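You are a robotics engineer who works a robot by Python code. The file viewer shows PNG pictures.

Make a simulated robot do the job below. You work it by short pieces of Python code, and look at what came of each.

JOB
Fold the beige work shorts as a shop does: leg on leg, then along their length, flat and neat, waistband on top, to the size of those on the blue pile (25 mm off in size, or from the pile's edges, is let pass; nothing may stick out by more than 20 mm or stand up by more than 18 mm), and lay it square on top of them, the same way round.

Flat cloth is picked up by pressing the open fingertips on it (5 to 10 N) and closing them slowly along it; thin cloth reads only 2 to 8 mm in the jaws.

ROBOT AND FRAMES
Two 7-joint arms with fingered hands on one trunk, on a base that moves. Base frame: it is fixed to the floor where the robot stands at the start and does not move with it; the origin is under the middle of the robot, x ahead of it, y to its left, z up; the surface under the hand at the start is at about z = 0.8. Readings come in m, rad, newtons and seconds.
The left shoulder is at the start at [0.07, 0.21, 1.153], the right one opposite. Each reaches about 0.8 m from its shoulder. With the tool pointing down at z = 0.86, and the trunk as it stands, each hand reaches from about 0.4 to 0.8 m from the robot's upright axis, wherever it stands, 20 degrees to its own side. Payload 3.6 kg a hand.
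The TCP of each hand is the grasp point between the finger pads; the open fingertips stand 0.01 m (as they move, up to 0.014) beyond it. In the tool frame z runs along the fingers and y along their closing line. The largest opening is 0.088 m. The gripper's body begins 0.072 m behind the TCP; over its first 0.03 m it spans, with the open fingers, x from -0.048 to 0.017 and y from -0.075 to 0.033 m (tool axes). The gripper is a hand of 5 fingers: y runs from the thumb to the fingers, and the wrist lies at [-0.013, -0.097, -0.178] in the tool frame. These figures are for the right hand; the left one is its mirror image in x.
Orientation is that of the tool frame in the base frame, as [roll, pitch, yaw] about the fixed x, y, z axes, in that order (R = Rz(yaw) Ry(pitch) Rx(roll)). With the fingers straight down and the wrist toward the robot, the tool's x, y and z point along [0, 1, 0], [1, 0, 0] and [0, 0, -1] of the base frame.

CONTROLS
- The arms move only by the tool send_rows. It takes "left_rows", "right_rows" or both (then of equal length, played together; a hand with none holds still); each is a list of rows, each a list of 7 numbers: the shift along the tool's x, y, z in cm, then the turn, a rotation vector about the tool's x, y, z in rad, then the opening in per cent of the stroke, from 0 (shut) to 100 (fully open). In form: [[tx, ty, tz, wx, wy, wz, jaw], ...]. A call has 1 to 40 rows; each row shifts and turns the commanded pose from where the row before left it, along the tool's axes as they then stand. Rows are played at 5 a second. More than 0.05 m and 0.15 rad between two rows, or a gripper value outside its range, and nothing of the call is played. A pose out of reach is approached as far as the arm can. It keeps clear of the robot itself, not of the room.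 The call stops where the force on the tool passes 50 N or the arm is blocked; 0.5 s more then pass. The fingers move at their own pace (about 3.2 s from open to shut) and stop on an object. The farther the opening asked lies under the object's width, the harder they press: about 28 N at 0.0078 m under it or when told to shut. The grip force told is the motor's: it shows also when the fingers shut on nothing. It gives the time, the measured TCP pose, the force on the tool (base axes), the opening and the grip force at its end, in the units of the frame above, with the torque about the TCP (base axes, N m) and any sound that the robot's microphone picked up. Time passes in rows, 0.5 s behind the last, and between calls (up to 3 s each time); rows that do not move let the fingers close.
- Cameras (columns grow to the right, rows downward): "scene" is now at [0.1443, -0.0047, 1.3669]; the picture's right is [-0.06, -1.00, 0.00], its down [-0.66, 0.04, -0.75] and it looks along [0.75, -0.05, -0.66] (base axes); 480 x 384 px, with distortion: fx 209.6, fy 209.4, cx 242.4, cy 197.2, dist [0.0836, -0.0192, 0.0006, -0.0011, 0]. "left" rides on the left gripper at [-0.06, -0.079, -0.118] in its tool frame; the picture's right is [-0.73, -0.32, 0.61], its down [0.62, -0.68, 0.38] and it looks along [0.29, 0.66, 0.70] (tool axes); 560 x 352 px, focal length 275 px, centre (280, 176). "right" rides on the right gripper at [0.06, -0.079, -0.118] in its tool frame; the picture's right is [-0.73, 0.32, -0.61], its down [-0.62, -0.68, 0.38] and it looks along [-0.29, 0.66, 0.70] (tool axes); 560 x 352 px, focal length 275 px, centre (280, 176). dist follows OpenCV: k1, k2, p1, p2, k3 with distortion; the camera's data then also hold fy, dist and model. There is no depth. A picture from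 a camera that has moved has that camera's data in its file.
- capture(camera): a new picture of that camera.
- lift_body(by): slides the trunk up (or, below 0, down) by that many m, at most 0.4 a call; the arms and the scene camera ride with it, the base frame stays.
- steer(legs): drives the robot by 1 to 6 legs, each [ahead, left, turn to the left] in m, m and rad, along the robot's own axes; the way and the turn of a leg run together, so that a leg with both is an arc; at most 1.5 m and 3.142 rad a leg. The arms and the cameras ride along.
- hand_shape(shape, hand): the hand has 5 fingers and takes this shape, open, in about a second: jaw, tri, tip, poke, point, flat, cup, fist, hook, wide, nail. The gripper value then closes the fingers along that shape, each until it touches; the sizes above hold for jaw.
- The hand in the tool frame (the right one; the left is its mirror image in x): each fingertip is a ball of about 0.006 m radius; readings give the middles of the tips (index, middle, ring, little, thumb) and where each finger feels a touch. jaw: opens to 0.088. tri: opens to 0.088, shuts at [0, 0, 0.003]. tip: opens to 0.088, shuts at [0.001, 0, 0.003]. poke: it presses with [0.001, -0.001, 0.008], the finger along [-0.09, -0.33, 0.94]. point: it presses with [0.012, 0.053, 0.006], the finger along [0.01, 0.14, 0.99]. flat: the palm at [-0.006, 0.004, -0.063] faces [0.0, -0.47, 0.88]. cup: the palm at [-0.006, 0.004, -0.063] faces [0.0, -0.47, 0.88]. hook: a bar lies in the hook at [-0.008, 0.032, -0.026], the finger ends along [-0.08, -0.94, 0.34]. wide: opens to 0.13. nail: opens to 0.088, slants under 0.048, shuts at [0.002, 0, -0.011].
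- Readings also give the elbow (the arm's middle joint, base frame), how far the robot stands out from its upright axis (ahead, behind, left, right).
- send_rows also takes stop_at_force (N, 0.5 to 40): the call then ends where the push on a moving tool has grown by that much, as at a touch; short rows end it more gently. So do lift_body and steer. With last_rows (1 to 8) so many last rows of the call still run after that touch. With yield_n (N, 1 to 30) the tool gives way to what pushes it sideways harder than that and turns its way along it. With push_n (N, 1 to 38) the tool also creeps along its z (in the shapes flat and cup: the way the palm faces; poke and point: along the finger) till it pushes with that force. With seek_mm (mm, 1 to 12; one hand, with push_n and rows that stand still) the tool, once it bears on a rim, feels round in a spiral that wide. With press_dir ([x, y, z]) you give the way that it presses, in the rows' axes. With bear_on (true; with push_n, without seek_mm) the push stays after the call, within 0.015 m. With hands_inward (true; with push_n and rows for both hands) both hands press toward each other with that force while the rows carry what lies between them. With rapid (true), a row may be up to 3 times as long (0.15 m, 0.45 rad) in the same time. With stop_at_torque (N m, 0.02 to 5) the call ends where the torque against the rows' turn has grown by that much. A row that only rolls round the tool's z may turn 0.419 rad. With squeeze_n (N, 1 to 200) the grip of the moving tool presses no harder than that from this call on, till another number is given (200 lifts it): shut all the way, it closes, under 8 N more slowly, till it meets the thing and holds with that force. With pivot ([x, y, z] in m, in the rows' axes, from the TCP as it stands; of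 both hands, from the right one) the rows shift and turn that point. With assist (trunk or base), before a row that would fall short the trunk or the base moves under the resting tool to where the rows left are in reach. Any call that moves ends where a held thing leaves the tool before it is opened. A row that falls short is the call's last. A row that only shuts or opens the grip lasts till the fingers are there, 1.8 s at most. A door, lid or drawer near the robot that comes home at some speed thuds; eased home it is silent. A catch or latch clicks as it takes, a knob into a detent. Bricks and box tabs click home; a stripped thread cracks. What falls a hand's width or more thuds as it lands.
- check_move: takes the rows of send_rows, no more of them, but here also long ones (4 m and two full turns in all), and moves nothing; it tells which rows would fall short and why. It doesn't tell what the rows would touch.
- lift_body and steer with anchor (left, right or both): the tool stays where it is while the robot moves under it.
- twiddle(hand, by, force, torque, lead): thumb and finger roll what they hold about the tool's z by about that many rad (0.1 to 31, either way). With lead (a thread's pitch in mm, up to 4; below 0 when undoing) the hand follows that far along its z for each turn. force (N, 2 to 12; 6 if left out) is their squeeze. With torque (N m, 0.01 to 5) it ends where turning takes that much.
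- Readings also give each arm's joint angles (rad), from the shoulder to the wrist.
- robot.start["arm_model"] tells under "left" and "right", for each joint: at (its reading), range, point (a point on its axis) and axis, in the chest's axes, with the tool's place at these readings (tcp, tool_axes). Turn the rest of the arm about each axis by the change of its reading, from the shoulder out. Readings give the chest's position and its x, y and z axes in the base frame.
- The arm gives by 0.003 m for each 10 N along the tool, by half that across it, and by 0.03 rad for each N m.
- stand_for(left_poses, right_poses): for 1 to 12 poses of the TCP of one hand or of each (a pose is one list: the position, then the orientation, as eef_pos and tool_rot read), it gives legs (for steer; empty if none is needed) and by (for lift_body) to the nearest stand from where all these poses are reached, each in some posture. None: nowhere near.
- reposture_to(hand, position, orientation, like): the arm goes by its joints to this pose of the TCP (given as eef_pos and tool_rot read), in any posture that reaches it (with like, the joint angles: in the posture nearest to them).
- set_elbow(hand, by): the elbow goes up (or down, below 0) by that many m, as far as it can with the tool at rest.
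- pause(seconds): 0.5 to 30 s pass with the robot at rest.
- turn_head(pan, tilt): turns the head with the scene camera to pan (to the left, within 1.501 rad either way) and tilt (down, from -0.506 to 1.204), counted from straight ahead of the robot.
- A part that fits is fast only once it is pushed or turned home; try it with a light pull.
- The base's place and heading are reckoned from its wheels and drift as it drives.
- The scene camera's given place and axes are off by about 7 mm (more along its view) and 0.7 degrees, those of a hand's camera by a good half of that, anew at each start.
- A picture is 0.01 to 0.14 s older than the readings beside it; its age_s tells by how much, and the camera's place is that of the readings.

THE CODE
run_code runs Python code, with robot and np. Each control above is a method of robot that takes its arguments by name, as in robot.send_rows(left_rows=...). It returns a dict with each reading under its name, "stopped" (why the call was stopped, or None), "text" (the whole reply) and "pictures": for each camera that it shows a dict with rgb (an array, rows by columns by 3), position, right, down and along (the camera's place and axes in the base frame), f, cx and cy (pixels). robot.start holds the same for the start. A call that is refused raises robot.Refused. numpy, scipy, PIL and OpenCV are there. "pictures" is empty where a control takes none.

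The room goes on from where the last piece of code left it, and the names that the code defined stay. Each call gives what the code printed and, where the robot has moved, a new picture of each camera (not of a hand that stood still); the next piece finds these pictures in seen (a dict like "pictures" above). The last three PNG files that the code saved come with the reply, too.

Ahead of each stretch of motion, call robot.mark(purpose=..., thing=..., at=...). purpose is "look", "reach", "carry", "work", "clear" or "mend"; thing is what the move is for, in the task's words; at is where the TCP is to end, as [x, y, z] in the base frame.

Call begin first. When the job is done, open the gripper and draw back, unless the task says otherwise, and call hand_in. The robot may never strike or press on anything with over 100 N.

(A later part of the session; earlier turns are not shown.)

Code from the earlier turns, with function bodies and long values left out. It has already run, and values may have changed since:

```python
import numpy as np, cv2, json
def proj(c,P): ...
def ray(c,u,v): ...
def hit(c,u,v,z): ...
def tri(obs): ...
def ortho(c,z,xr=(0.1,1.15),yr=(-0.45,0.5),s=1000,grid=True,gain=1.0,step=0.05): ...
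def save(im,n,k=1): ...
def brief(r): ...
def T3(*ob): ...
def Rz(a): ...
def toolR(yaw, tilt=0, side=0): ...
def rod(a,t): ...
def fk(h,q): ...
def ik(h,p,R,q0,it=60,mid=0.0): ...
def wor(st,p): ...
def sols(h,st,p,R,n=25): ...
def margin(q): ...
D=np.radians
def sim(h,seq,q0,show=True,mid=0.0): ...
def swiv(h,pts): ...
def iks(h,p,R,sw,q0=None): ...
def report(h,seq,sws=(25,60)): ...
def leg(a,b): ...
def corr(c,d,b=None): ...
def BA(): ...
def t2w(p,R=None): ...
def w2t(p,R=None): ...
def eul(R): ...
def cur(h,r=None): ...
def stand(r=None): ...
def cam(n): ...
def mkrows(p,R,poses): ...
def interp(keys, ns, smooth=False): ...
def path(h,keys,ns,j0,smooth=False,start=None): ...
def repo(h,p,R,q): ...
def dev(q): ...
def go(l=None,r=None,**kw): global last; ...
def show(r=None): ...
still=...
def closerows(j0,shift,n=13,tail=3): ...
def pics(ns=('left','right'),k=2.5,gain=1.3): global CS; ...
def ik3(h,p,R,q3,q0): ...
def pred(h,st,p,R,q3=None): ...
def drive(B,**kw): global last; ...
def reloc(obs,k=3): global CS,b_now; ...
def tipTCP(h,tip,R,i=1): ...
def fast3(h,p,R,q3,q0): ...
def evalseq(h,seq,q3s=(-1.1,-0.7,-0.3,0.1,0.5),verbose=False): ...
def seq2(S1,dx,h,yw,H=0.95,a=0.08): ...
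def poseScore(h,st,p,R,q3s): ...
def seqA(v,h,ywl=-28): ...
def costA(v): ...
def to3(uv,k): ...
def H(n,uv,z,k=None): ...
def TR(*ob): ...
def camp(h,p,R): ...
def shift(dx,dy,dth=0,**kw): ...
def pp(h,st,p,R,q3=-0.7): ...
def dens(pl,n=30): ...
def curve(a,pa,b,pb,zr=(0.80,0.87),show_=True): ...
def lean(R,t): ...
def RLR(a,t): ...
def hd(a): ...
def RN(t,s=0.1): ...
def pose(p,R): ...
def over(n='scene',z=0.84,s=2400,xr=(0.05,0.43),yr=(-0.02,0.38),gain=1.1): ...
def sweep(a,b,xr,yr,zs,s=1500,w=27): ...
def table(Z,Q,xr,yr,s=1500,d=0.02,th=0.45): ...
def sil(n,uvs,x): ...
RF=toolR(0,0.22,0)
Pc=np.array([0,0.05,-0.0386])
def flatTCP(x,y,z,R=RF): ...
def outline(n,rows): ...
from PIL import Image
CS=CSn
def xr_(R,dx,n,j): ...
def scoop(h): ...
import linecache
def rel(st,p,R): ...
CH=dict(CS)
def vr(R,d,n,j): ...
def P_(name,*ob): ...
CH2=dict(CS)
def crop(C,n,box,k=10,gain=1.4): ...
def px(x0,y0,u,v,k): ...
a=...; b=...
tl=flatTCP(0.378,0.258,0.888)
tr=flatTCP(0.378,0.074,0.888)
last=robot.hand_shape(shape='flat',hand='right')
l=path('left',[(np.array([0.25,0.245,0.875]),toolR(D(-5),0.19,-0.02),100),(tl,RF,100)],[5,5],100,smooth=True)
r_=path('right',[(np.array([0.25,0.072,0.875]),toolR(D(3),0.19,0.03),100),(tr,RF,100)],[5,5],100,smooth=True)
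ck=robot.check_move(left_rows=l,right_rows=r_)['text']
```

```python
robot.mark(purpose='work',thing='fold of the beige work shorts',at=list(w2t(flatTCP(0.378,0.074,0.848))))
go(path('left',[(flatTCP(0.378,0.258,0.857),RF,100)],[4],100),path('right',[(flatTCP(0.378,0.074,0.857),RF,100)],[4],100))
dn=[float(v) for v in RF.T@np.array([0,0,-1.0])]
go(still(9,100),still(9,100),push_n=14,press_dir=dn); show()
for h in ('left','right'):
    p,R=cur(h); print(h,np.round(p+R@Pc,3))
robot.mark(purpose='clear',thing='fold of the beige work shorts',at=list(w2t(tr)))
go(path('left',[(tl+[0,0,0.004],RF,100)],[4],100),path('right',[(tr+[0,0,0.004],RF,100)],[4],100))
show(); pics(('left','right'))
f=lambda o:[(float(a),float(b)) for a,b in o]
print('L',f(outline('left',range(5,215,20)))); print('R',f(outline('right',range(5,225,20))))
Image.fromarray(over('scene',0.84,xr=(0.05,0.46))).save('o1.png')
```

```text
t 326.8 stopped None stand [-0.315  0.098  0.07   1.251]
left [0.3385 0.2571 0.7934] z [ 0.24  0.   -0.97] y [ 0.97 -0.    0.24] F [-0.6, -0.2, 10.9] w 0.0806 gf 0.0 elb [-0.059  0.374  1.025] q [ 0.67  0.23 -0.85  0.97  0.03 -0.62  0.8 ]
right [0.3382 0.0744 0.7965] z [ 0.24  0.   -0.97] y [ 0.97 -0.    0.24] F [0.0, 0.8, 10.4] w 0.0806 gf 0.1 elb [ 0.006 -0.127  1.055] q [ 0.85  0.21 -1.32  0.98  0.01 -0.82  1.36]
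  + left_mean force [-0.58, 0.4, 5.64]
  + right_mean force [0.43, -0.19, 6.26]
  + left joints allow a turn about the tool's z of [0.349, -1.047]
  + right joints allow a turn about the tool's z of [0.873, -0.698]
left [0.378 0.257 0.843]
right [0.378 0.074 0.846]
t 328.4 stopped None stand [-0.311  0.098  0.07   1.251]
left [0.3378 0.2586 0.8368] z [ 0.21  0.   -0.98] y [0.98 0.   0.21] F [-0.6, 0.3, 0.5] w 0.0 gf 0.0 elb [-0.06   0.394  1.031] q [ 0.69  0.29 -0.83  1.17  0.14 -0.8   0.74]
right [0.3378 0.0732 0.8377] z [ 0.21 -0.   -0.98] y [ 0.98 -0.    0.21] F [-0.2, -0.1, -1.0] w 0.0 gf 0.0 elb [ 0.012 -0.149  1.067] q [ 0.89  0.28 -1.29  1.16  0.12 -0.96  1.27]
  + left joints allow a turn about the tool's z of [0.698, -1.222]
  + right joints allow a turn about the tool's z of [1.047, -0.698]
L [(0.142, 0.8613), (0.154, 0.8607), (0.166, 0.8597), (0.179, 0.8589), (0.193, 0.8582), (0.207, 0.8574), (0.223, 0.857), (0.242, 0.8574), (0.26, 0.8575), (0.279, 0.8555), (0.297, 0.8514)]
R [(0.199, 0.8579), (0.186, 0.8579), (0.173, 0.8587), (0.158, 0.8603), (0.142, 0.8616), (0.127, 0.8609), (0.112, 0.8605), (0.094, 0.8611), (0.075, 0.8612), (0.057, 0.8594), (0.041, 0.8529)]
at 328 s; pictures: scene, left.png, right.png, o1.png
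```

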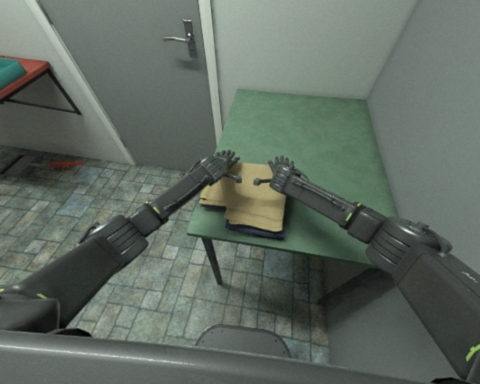

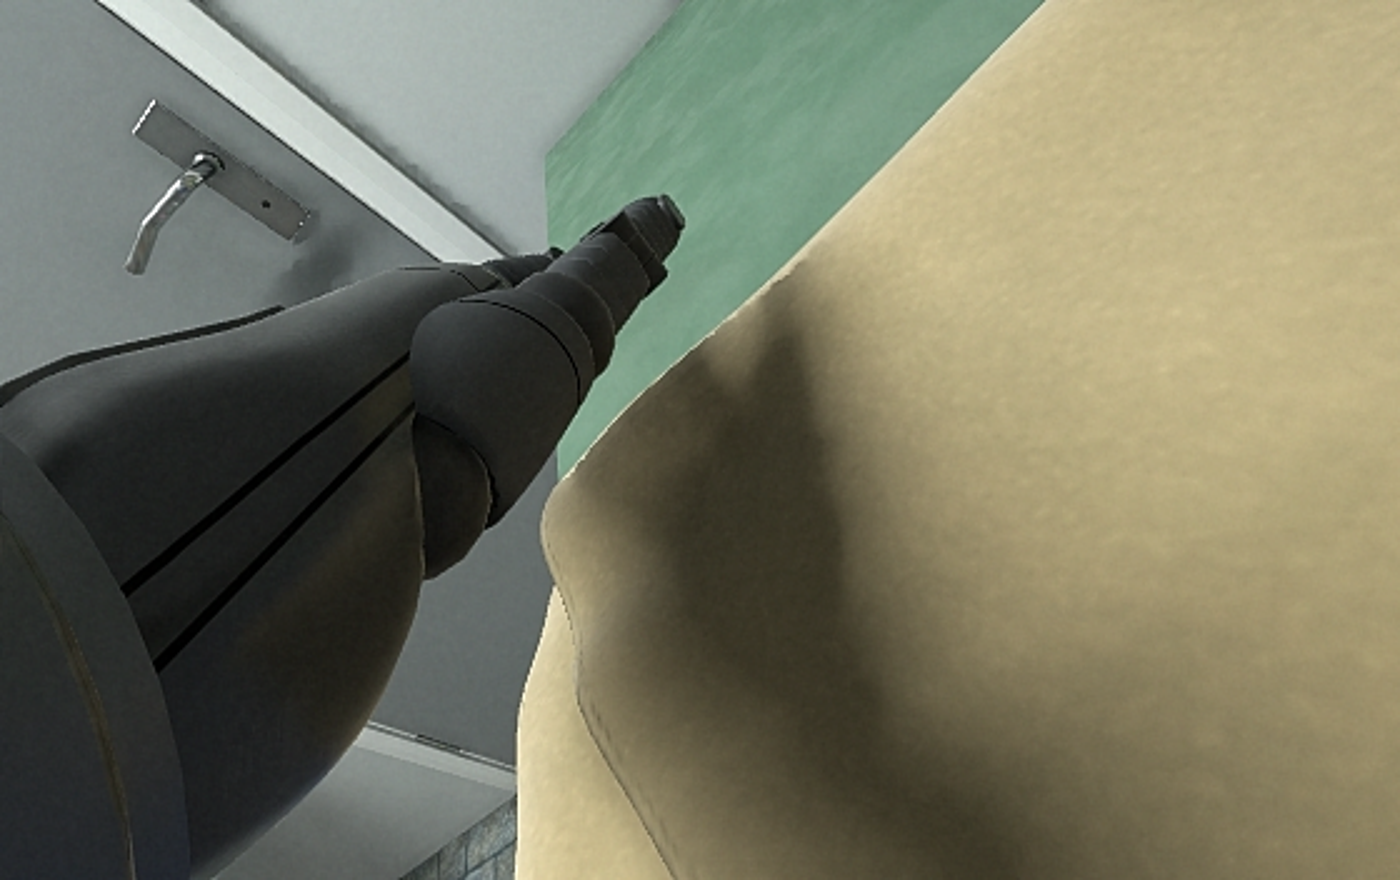

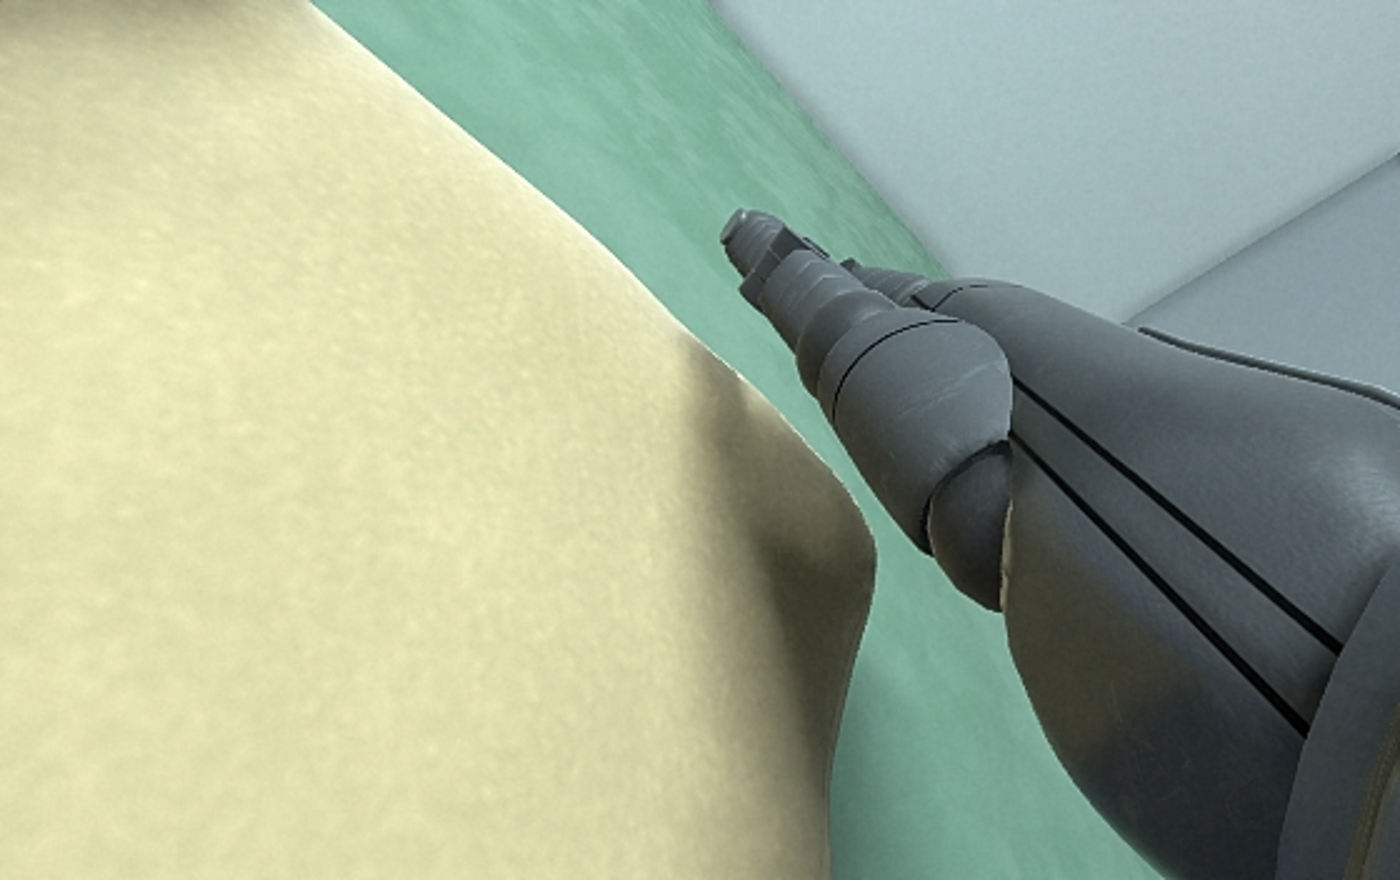

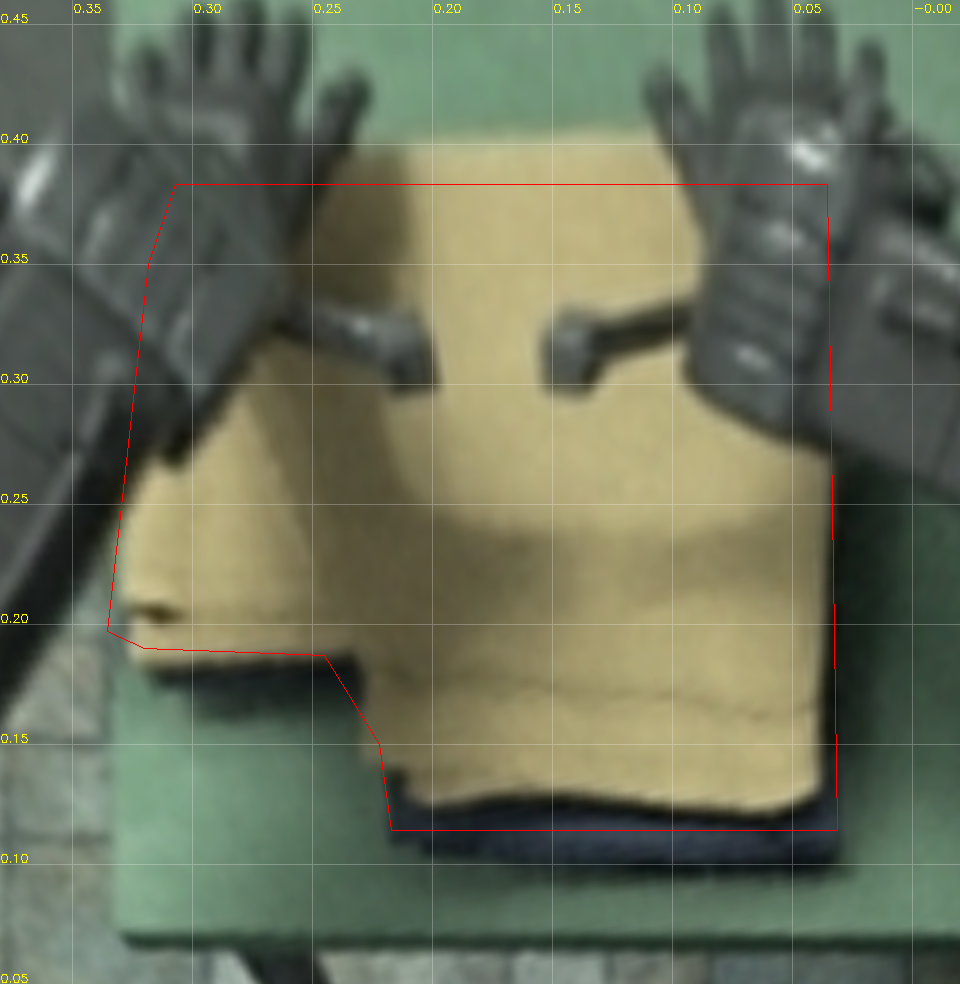

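```python
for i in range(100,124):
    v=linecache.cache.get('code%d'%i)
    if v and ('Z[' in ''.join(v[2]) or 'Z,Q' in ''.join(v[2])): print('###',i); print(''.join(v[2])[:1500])
PRf=np.array([0.30,0.015,0.97]); RRf=toolR(0,0.25,0); PLf=np.array([0.20,0.42,0.96]); RLf=toolR(D(-35),0.25,0)
for q3 in (-1.29,-1.45): pred('right',stand(),PRf,RRf,q3)
pred('left',stand(),PLf,RLf,-0.83)
```

```text
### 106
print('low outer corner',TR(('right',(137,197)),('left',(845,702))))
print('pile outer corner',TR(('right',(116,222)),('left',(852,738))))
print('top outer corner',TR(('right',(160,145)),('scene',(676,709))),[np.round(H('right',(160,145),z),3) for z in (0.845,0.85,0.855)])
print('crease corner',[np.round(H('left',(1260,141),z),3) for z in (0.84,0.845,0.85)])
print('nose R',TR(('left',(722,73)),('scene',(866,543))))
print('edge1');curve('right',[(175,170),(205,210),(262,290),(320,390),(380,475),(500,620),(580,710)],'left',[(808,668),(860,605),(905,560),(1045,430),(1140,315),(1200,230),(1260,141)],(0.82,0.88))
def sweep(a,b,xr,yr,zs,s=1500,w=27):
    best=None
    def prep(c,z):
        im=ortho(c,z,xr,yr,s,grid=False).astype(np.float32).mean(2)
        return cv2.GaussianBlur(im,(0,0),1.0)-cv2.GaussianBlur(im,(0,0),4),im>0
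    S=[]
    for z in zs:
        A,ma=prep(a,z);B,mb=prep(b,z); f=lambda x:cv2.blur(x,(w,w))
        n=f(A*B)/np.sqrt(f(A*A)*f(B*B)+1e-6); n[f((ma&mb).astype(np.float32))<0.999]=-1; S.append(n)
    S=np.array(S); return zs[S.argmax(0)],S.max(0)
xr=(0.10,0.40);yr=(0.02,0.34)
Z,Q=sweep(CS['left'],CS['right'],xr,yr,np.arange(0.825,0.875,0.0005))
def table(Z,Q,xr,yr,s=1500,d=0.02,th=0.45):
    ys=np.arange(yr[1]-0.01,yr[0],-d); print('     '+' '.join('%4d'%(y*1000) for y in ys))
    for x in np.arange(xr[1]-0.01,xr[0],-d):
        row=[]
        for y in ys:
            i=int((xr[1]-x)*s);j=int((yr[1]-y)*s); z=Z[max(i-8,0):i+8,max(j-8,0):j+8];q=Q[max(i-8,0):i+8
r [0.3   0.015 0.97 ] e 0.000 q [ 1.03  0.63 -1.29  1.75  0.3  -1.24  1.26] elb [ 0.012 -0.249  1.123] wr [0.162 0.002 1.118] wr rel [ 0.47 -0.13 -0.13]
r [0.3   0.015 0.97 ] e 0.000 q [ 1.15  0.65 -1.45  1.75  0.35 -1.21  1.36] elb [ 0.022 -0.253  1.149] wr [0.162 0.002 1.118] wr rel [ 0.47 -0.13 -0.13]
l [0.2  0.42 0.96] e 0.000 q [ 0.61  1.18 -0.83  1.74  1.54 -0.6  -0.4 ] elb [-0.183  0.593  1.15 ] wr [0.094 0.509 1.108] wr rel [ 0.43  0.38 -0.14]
at 328 s; pictures: none, as the robot has not moved
```

```python
CF=dict(CS)
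PRf=np.array([0.315,0.025,0.975])
l=path('left',[(np.array([0.325,0.275,0.89]),toolR(D(-4),0.23,0),100),(np.array([0.27,0.34,0.94]),toolR(D(-18),0.24,0),100),(PLf,RLf,100)],[3,4,4],100,smooth=True)
r_=path('right',[(np.array([0.333,0.068,0.89]),toolR(0,0.23,0),100),(np.array([0.324,0.046,0.945]),toolR(0,0.24,0),100),(PRf,RRf,100)],[3,4,4],100,smooth=True)
robot.mark(purpose='clear',thing='folded beige work shorts',at=list(w2t(PLf)))
ck=robot.check_move(left_rows=l,right_rows=r_)['text']; print(ck[:100])
if ck.startswith('every row'): go(l,r_)
show(); pics(('left','right'))
Image.fromarray(over('scene',0.84,xr=(0.05,0.46))).save('o1.png')
```

```text
every row is in reach
left fingertips at the last pose, as now bent (base frame): [[0.25, 0.358, 1.0
t 331.3 stopped None stand [-0.311  0.099  0.07   1.25 ]
left [0.201  0.4207 0.9609] z [ 0.2  -0.14 -0.97] y [ 0.79 -0.56  0.25] F [-0.3, 0.4, 1.0] w 0.0 gf 0.0 elb [-0.185  0.594  1.15 ] q [ 0.6   1.18 -0.81  1.76  1.53 -0.61 -0.39]
right [0.3153 0.0253 0.9756] z [ 0.25 -0.01 -0.97] y [0.97 0.   0.25] F [0.1, 0.6, -0.5] w 0.0 gf 0.2 elb [ 0.016 -0.233  1.114] q [ 1.01  0.56 -1.21  1.69  0.3  -1.26  1.18]
  + left joints allow a turn about the tool's z of [2.094, -1.396]
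  + right joints allow a turn about the tool's z of [0.175, -2.269]
at 331 s; pictures: scene, right, left, left.png, right.png, o1.png
```

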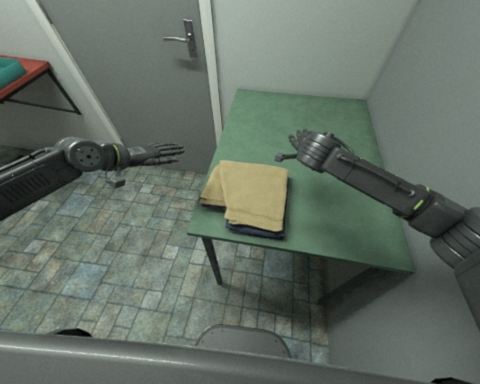

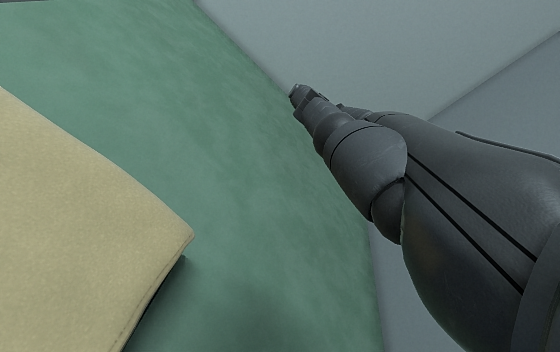

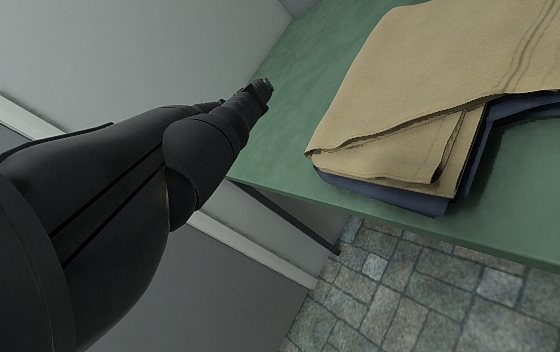

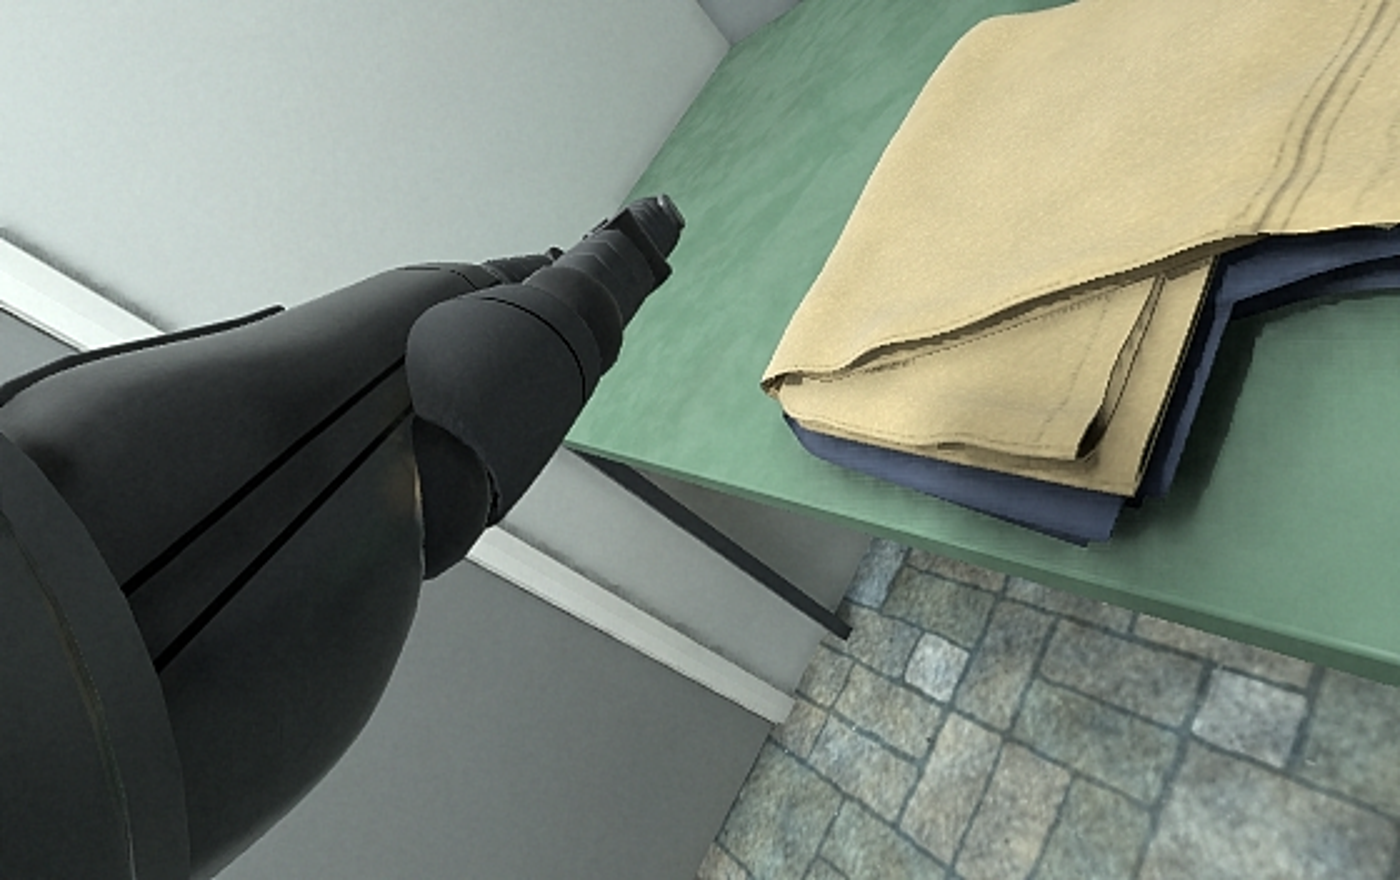

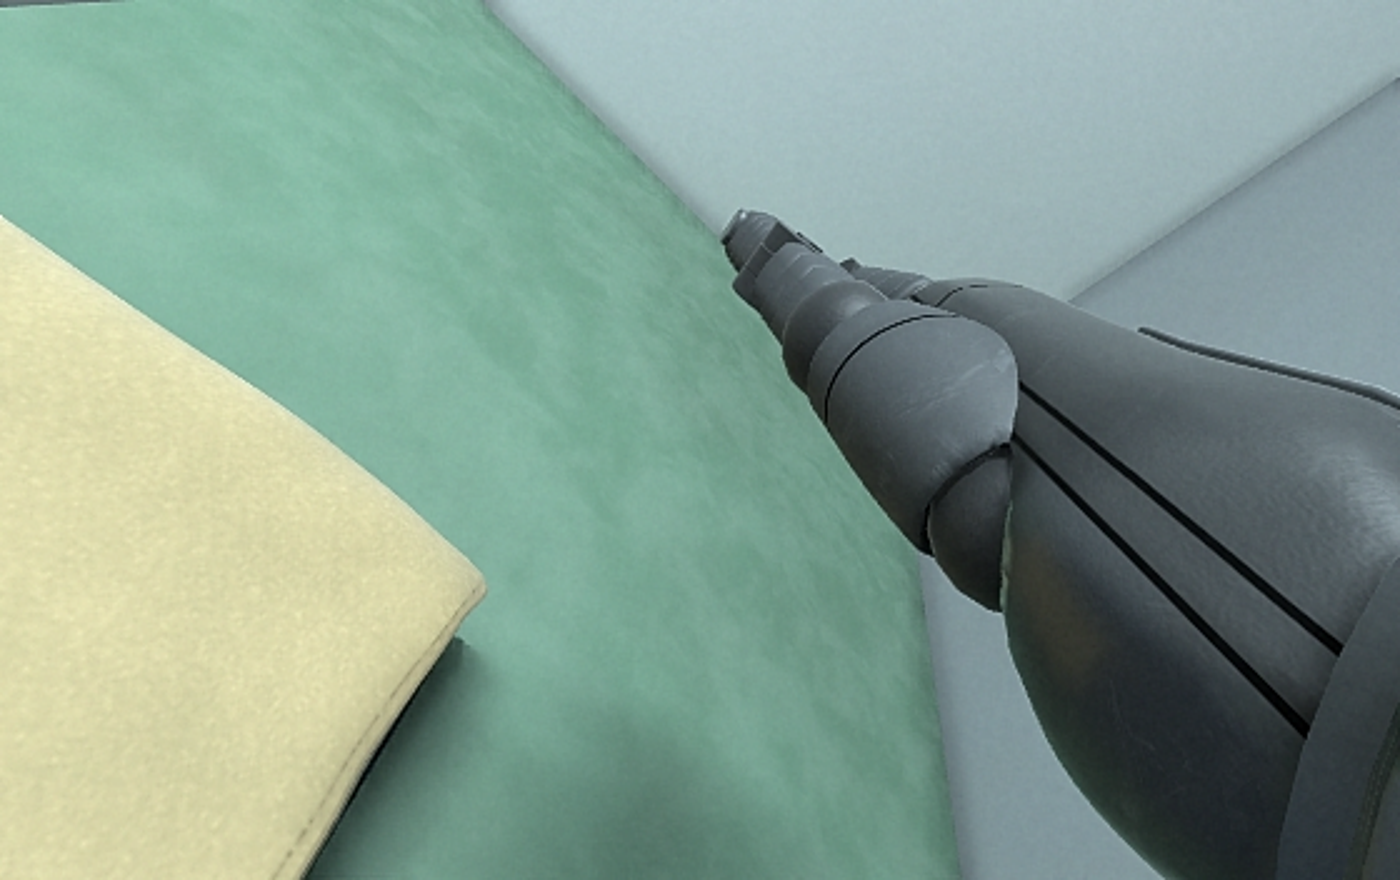

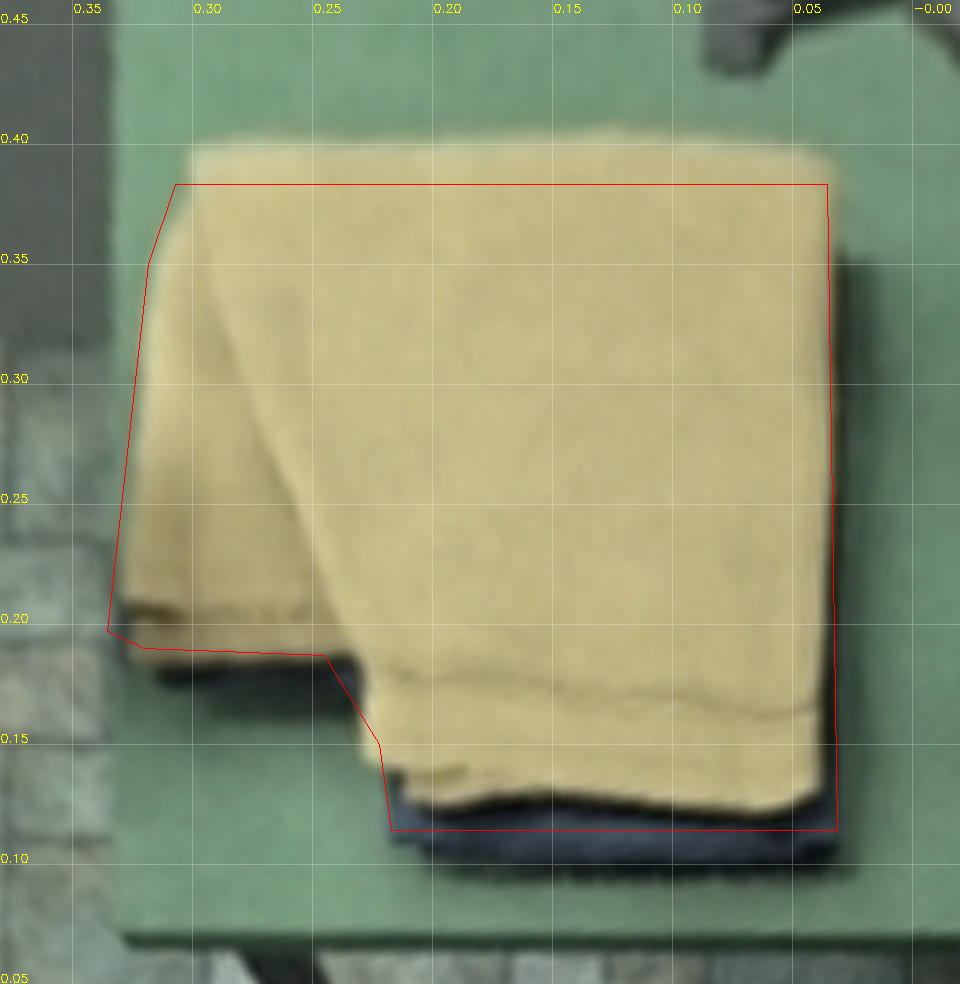

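```python
def T2(name,*ob):
    p,e=tri([(C[n],*((np.array(uv)+.5)/2.5-.5)) for C,n,uv in ob]); print(name,np.round(p,4),np.round(np.abs(e).max(),1))
T2('top leg hem corner',(CS,'left',(1078,459)),(CH2,'left',(445,716)))
T2('bottom hem corner',(CS,'left',(1135,497)),(CH2,'left',(484,765)))
T2('nose left',(CS,'left',(761,384)),(CF,'left',(548,497)))
T2('nose right',(CS,'right',(486,590)),(CF,'right',(876,548)))
T2('stitch left edge',(CS,'left',(1257,232)),(CH2,'right',(205,140)))
print('nose R cam',[[np.round(H('right',uv,z),3)[:2].tolist() for z in (0.845,0.85,0.855)] for uv in ((5,217),(250,385),(400,497),(484,580))])
print('side edge of top layer');
try: curve('left',[(790,374),(840,370),(880,348),(950,330),(1020,300),(1100,279),(1180,250),(1250,236)],'scene',None,(0.83,0.88))
except Exception as e: pass
xr=(0.10,0.41);yr=(0.02,0.34)
print('stereo at the fold hover'); Z,Q=sweep(CF['left'],CF['right'],xr,yr,np.arange(0.83,0.885,0.0005)); table(Z,Q,xr,yr)
print('stereo over the waistband'); Z,Q=sweep(CH2['left'],CH2['right'],xr,yr,np.arange(0.825,0.885,0.0005)); table(Z,Q,xr,yr)
```

```text
top leg hem corner [0.1996 0.3255 0.8497] 1.6
bottom hem corner [0.1857 0.3286 0.8337] 1.3
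nose left [0.389  0.301  0.8454] 0.5
nose right [0.3705 0.0318 0.8563] 3.2
stitch left edge [0.1754 0.2292 0.8464] 0.7
nose R cam [[[0.394, 0.226], [0.39, 0.223], [0.386, 0.22]], [[0.396, 0.142], [0.392, 0.141], [0.388, 0.139]], [[0.394, 0.077], [0.39, 0.077], [0.386, 0.078]], [[0.384, 0.033], [0.38, 0.034], [0.377, 0.035]]]
side edge of top layer
stereo at the fold hover
      330  310  290  269  249  229  209  189  169  149  129  109   89   69   49   29
 399    .    .    .    .    .    .    .   51   52   53    .    .    .    .    .    .
 379    .    .    .    .    .    .    .   50   63   53    .    .    .    .    .    .
 359    .    .    .    .    .    .    .   60   73   63    .    .    .    .    .    .
 339    .    .    .    .    .    .    .   53   75   52    .    .    .    .    .    .
 319    .    .    .    .    .    .    .    .   52   51    .    .    .    .    .    .
 299    .    .    .    .    .    .    .    .    .    .    .    .    .    .    .    .
 279    .    .    .    .    .    .    .    .    .    .    .    .    .    .    .    .
 259    .    .    .    .    .    .    .    .    .    .    .    .    .    .    .    .
 239    .    .    .    .    .    .    .    .    .    .    .    .    .    .    .    .
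 219    .    .    .    .    .    .    .    .    .    .    .    .    .    .    .    .
 199    .    .    .    .    .    .    .    .    .    .    .    .    .    .    .    .
 179    .    .    .    .    .    .    .    .    .    .    .    .    .    .    .    .
 159    .    .    .    .    .    .    .    .    .    .    .    .    .    .    .    .
 139    .    .    .    .    .    .    .    .    .    .    .    .    .    .    .    .
 119    .    .    .    .    .    .    .    .    .    .    .    .    .    .    .    .
stereo over the waistband
      330  310  290  269  249  229  209  189  169  149  129  109   89   69   49   29
 399    .    .    .    .    .    .   58   60   60   61   62   56   63   57   61    .
 379    .    .    .    .    .    .    .   68   69   70   70   63   72   70   62   48
 359    .    .    .    .    .    .    .   76   77   71   71   78   80   70   67    .
 339    .    .    .    .    .    .    .   77   79   78   78   79    .    .   68    .
 319    .    .    .    .    .    .    .   83   83   56   84   56   57    .    .    .
 299    .    .    .    .    .    .    .    .   53   52    .   54   54    .    .   60
 279    .    .    .    .    .    .    .    .   52    .    .    .    .   76   74    .
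 259    .    .    .    .    .    .    .    .   53    .   52    .   50    .    .    .
 239    .    .    .    .    .    .    .    .   55   54   54    .    .    .    .    .
 219    .    .    .    .    .    .   29   28   55   55   55   54   53    .   69    .
 199    .    .    .    .    .    .    .   41   55   55   56   55   54    .   54    .
 179    .    .    .    .    .    .   55   45   48   48   40   31   45   52   51    .
 159    .    .    .    .    .    .   51   52   50   48   45   43   48   47   48    .
 139    .    .    .    .    .    .   40   49   49   48   47   37   33   45   44   43
 119    .    .    .    .    .    .    .   32   30   29   27   27   56   55    .    .
at 331 s; pictures: none, as the robot has not moved
```

```python
xr=(0.22,0.41);yr=(0.02,0.32)
for nm,a,b in (('right now/right hover',CS['right'],CF['right']),('left now/left hover',CS['left'],CF['left']),('left now/right now',CS['left'],CS['right']),('right now/left hover',CS['right'],CF['left'])):
    print(nm); Z,Q=sweep(a,b,xr,yr,np.arange(0.835,0.885,0.0005),w=41); table(Z,Q,xr,yr,th=0.35)
a=np.clip(CS['left']['rgb'][0:235,290:560].astype(float)*1.3,0,255).astype(np.uint8)
Image.fromarray(a).resize((270*5,235*5),Image.BICUBIC).save('c.png')
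```

```text
right now/right hover
      310  290  269  249  229  209  189  169  149  129  109   89   69   49   29
 399    .    .    .    .    .    .   52   54   56   56   56   57    .    .    .
 379    .    .    .    .    .    .   53   54   56   56   56   81   59   70    .
 359    .    .    .    .    .    .    .   57   58   59   81   81   61    .    .
 339    .    .    .    .    .    .    .    .   54   53   53   53    .    .    .
 319    .    .    .    .    .    .    .    .    .   51   51   52   53    .    .
 299    .    .    .    .    .    .    .    .    .    .   51   51   52    .    .
 279    .    .    .    .    .    .    .    .    .    .    .    .    .    .    .
 259    .    .    .    .    .    .    .    .    .    .    .    .    .    .    .
 239    .    .    .    .    .    .    .    .    .    .    .    .    .    .    .
left now/left hover
      310  290  269  249  229  209  189  169  149  129  109   89   69   49   29
 399    .    .    .    .   51   52   52   53   54    .    .    .    .    .    .
 379   35    .    .   61   61   53   53   53   55    .    .    .    .    .    .
 359   35   51    .   61   60   58   57   57    .    .    .    .    .    .    .
 339   35    .    .    .    .    .   49   49   49    .    .    .    .    .    .
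 319   41    .    .    .    .   47   48   47    .    .    .    .    .    .    .
 299    .    .   64    .    .   47   47    .    .    .    .    .    .    .    .
 279    .    .    .    .    .   47    .    .    .    .    .    .    .    .    .
 259    .    .    .    .    .    .    .    .    .    .    .    .    .    .    .
 239    .    .    .    .    .    .    .    .    .    .    .    .    .    .    .
left now/right now
      310  290  269  249  229  209  189  169  149  129  109   89   69   49   29
 399    .    .    .    .    .   48   49   52   53   53   53   54   55   55    .
 379    .    .    .    .    .    .   49   51   53   53   53   54   56   55   55
 359    .    .    .    .    .    .    .    .    .    .    .    .    .    .    .
 339    .    .    .    .    .    .    .    .    .    .    .    .    .   52    .
 319    .    .    .    .    .    .    .    .    .    .   49   50    .   49    .
 299    .    .    .    .    .    .    .    .    .    .   48   49    .    .    .
 279    .    .    .    .    .    .    .    .    .    .    .   48   45    .    .
 259    .    .    .    .    .    .    .    .    .    .    .    .    .    .    .
 239    .    .    .    .    .    .    .    .    .    .    .    .    .    .    .
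right now/left hover
      310  290  269  249  229  209  189  169  149  129  109   89   69   49   29
 399    .    .    .    .    .   50   51   52   54    .    .    .    .    .    .
 379    .    .    .    .    .    .   51   52   54    .    .    .    .    .    .
 359    .    .    .    .    .    .    .    .    .    .    .    .    .    .    .
 339    .    .    .    .    .    .    .    .    .    .    .    .    .    .    .
 319    .    .    .    .    .    .    .    .    .    .    .    .    .    .    .
 299    .    .    .    .    .    .    .    .    .    .    .    .    .    .    .
 279    .    .    .    .    .    .    .    .    .    .    .    .    .    .    .
 259    .    .    .    .    .    .    .    .    .    .    .    .    .    .    .
 239    .    .    .    .    .    .    .    .    .    .    .    .    .    .    .
at 331 s; pictures: c.png
```

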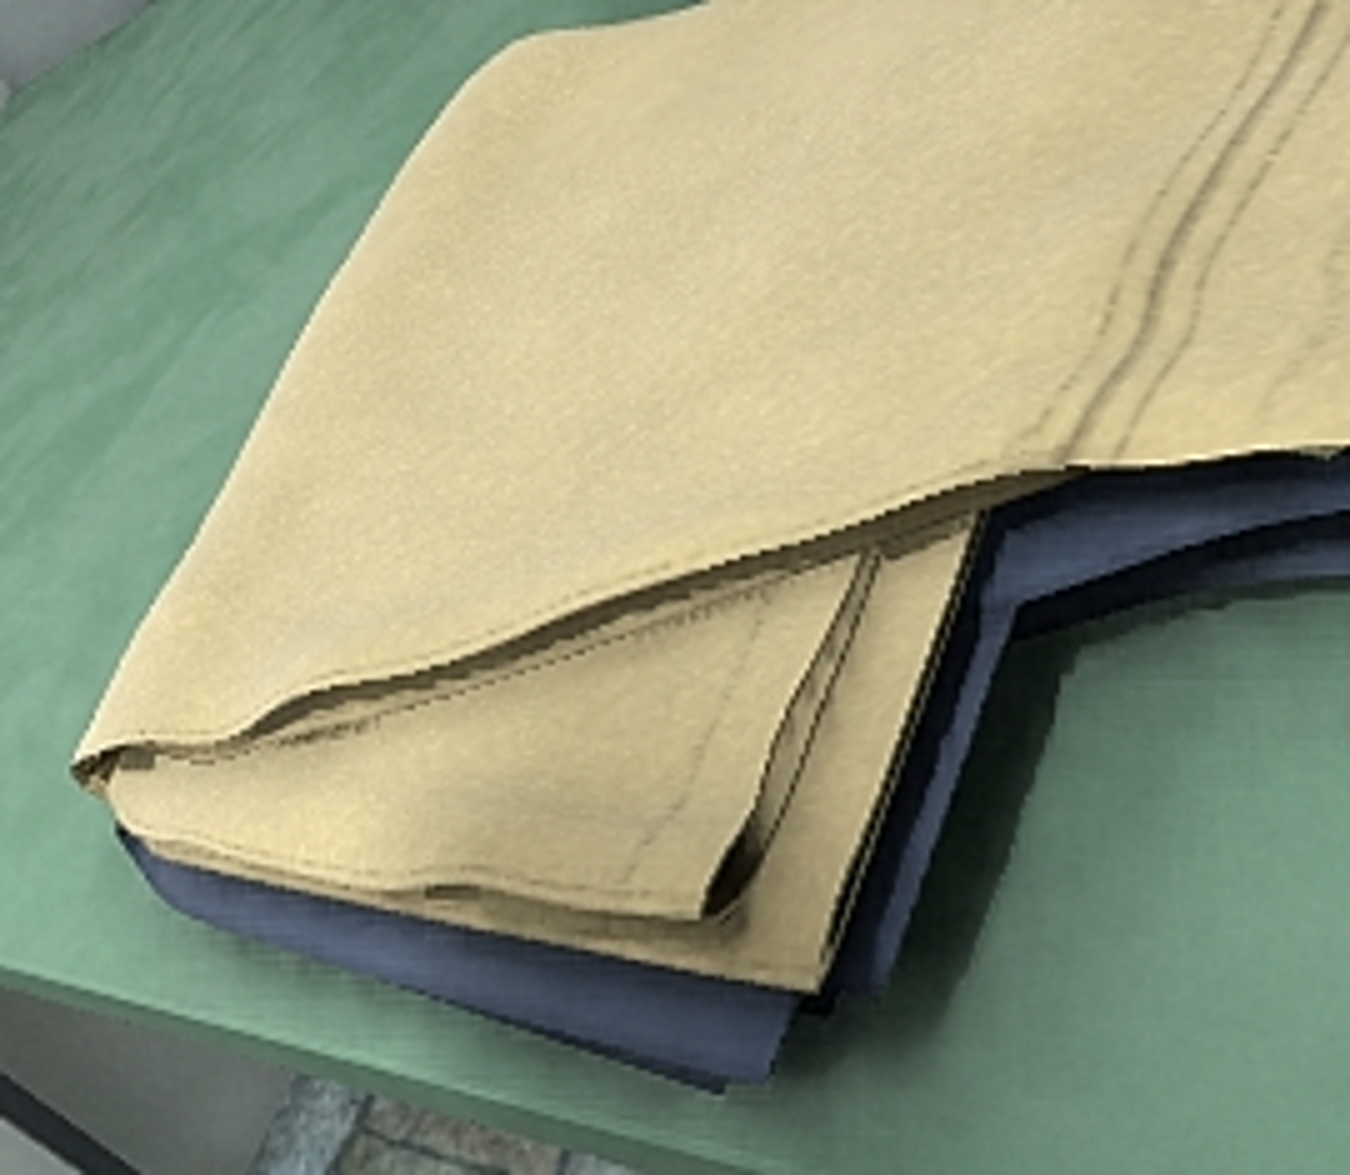

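```python
robot.mark(purpose='clear',thing='folded beige work shorts',at=list(w2t(PRf)))
last=robot.hand_shape(shape='jaw',hand='left'); last=robot.hand_shape(shape='jaw',hand='right')
show(); pics(('scene',))
Image.fromarray(over('scene',0.845,xr=(0.05,0.46))).save('o1.png')
```

```text
t 333.1 stopped None stand [-0.312  0.099  0.07   1.25 ]
left [0.2008 0.421  0.9608] z [ 0.2  -0.14 -0.97] y [ 0.79 -0.56  0.24] F [-0.3, 0.5, 0.9] w 0.0824 gf 0.1 elb [-0.185  0.594  1.15 ] q [ 0.6   1.18 -0.81  1.76  1.53 -0.61 -0.39]
right [0.3151 0.0255 0.9756] z [ 0.25 -0.01 -0.97] y [0.97 0.   0.25] F [-0.1, 0.4, -0.5] w 0.0817 gf 0.0 elb [ 0.016 -0.233  1.114] q [ 1.01  0.56 -1.21  1.69  0.3  -1.26  1.18]
at 333 s; pictures: scene, right, left, scene.png, o1.png
```

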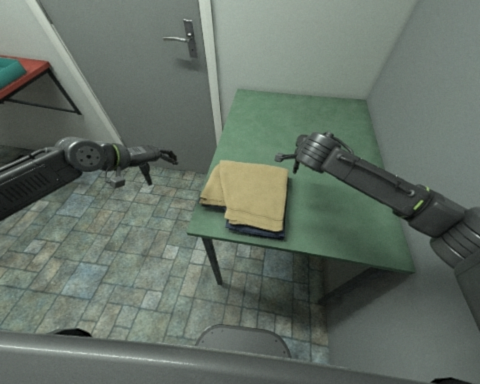

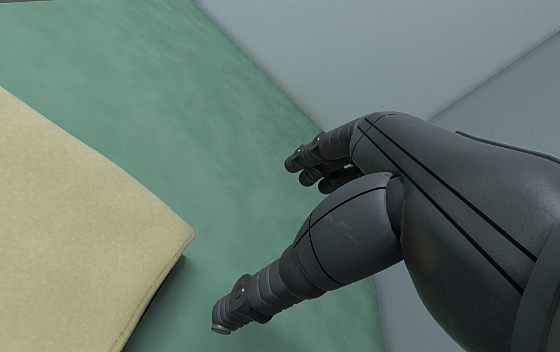

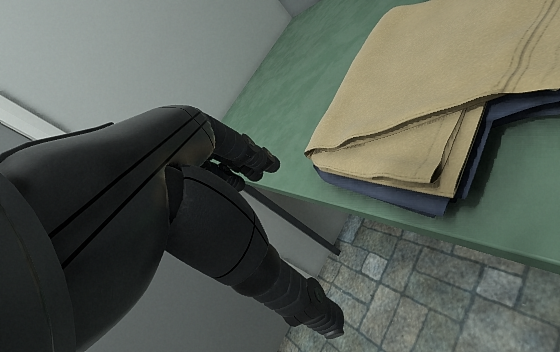

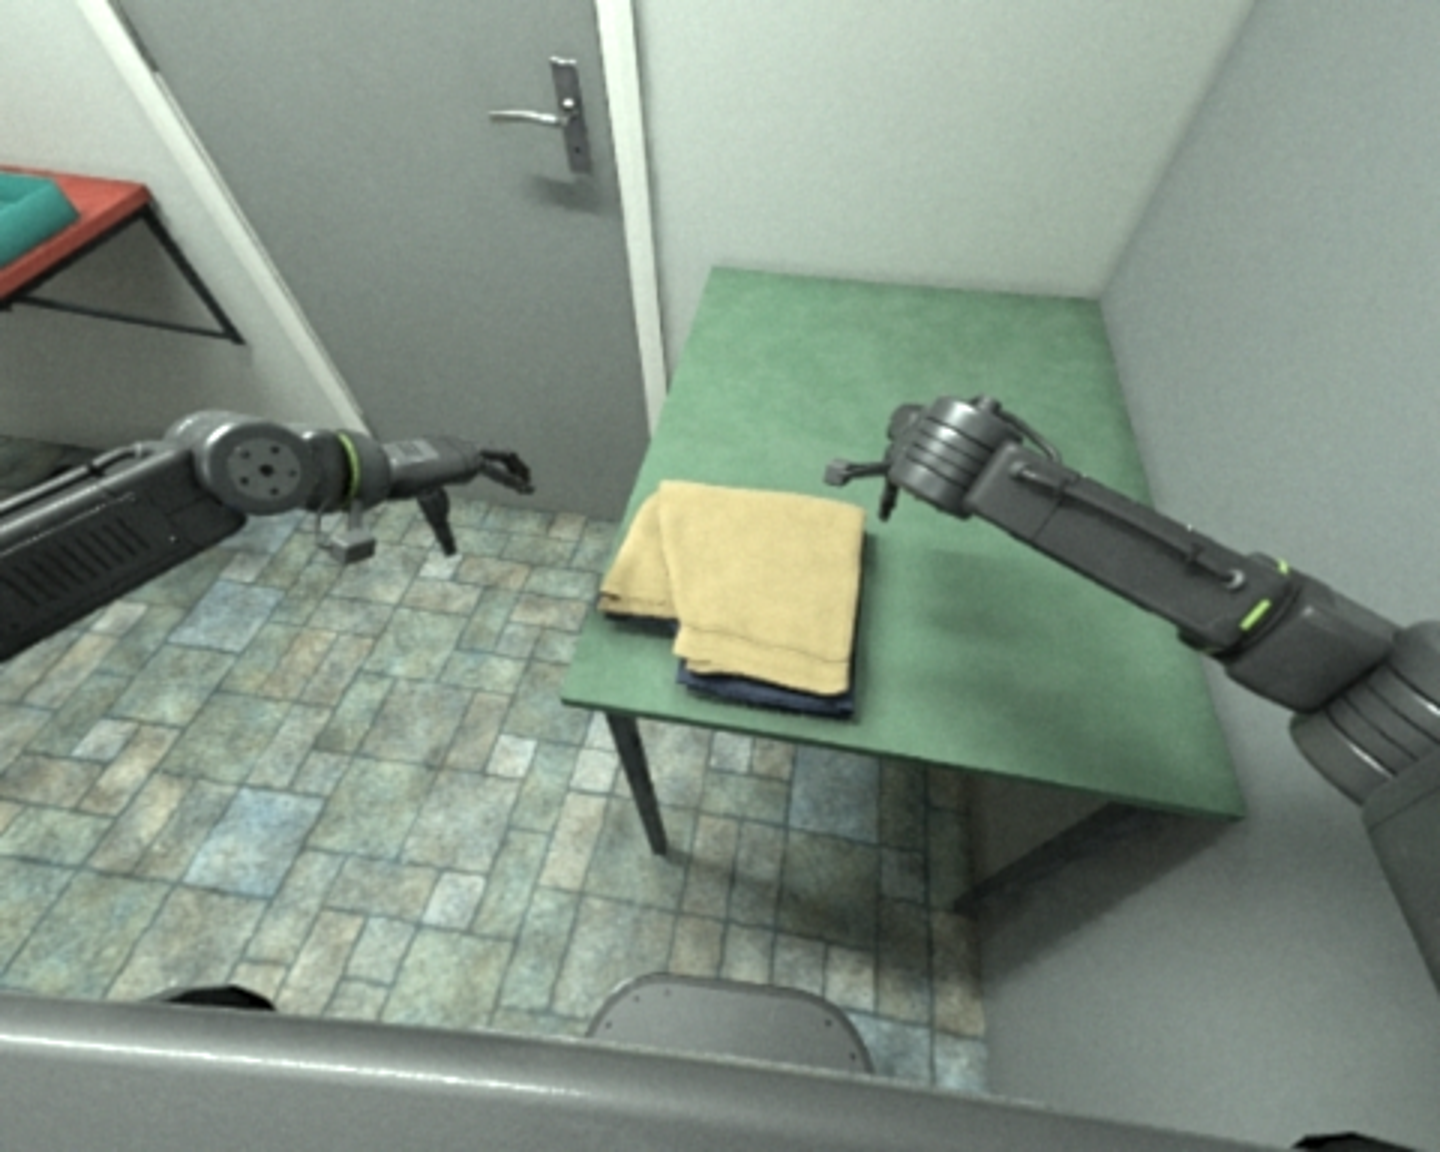

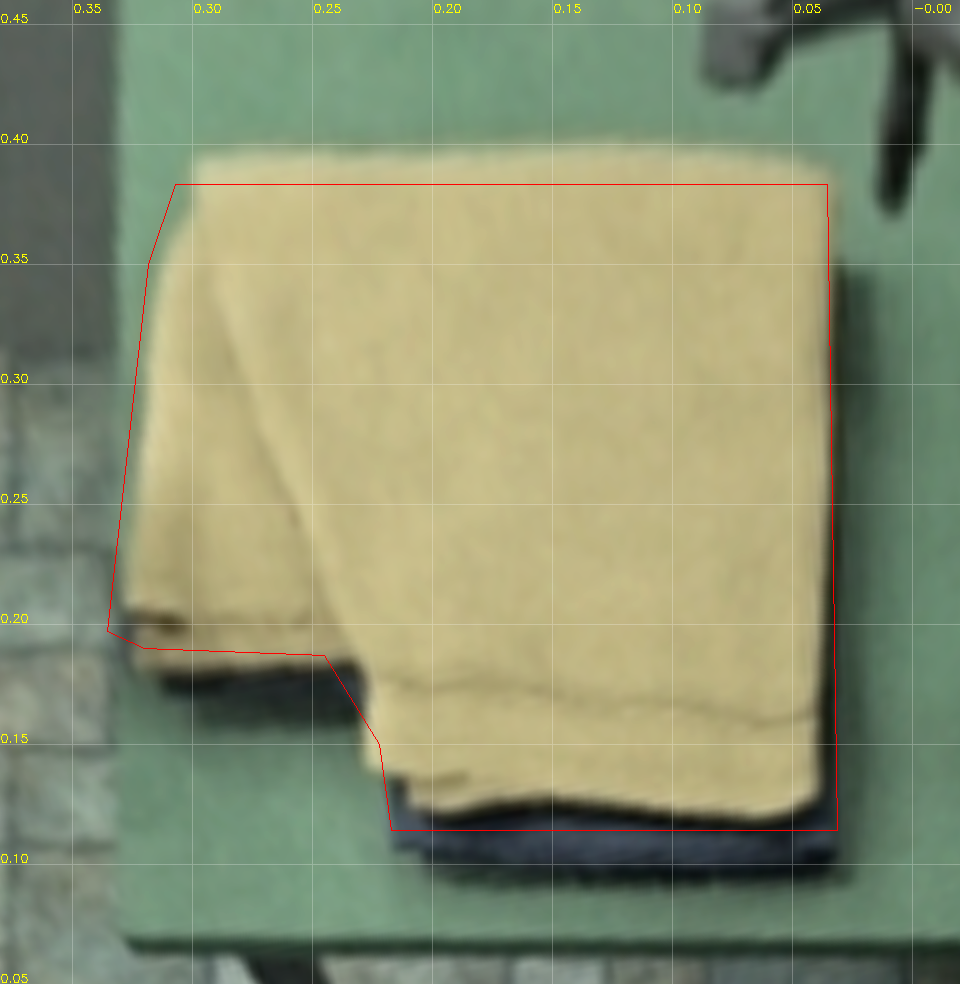

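Request:
hand_in()

```text
Handed in.
```

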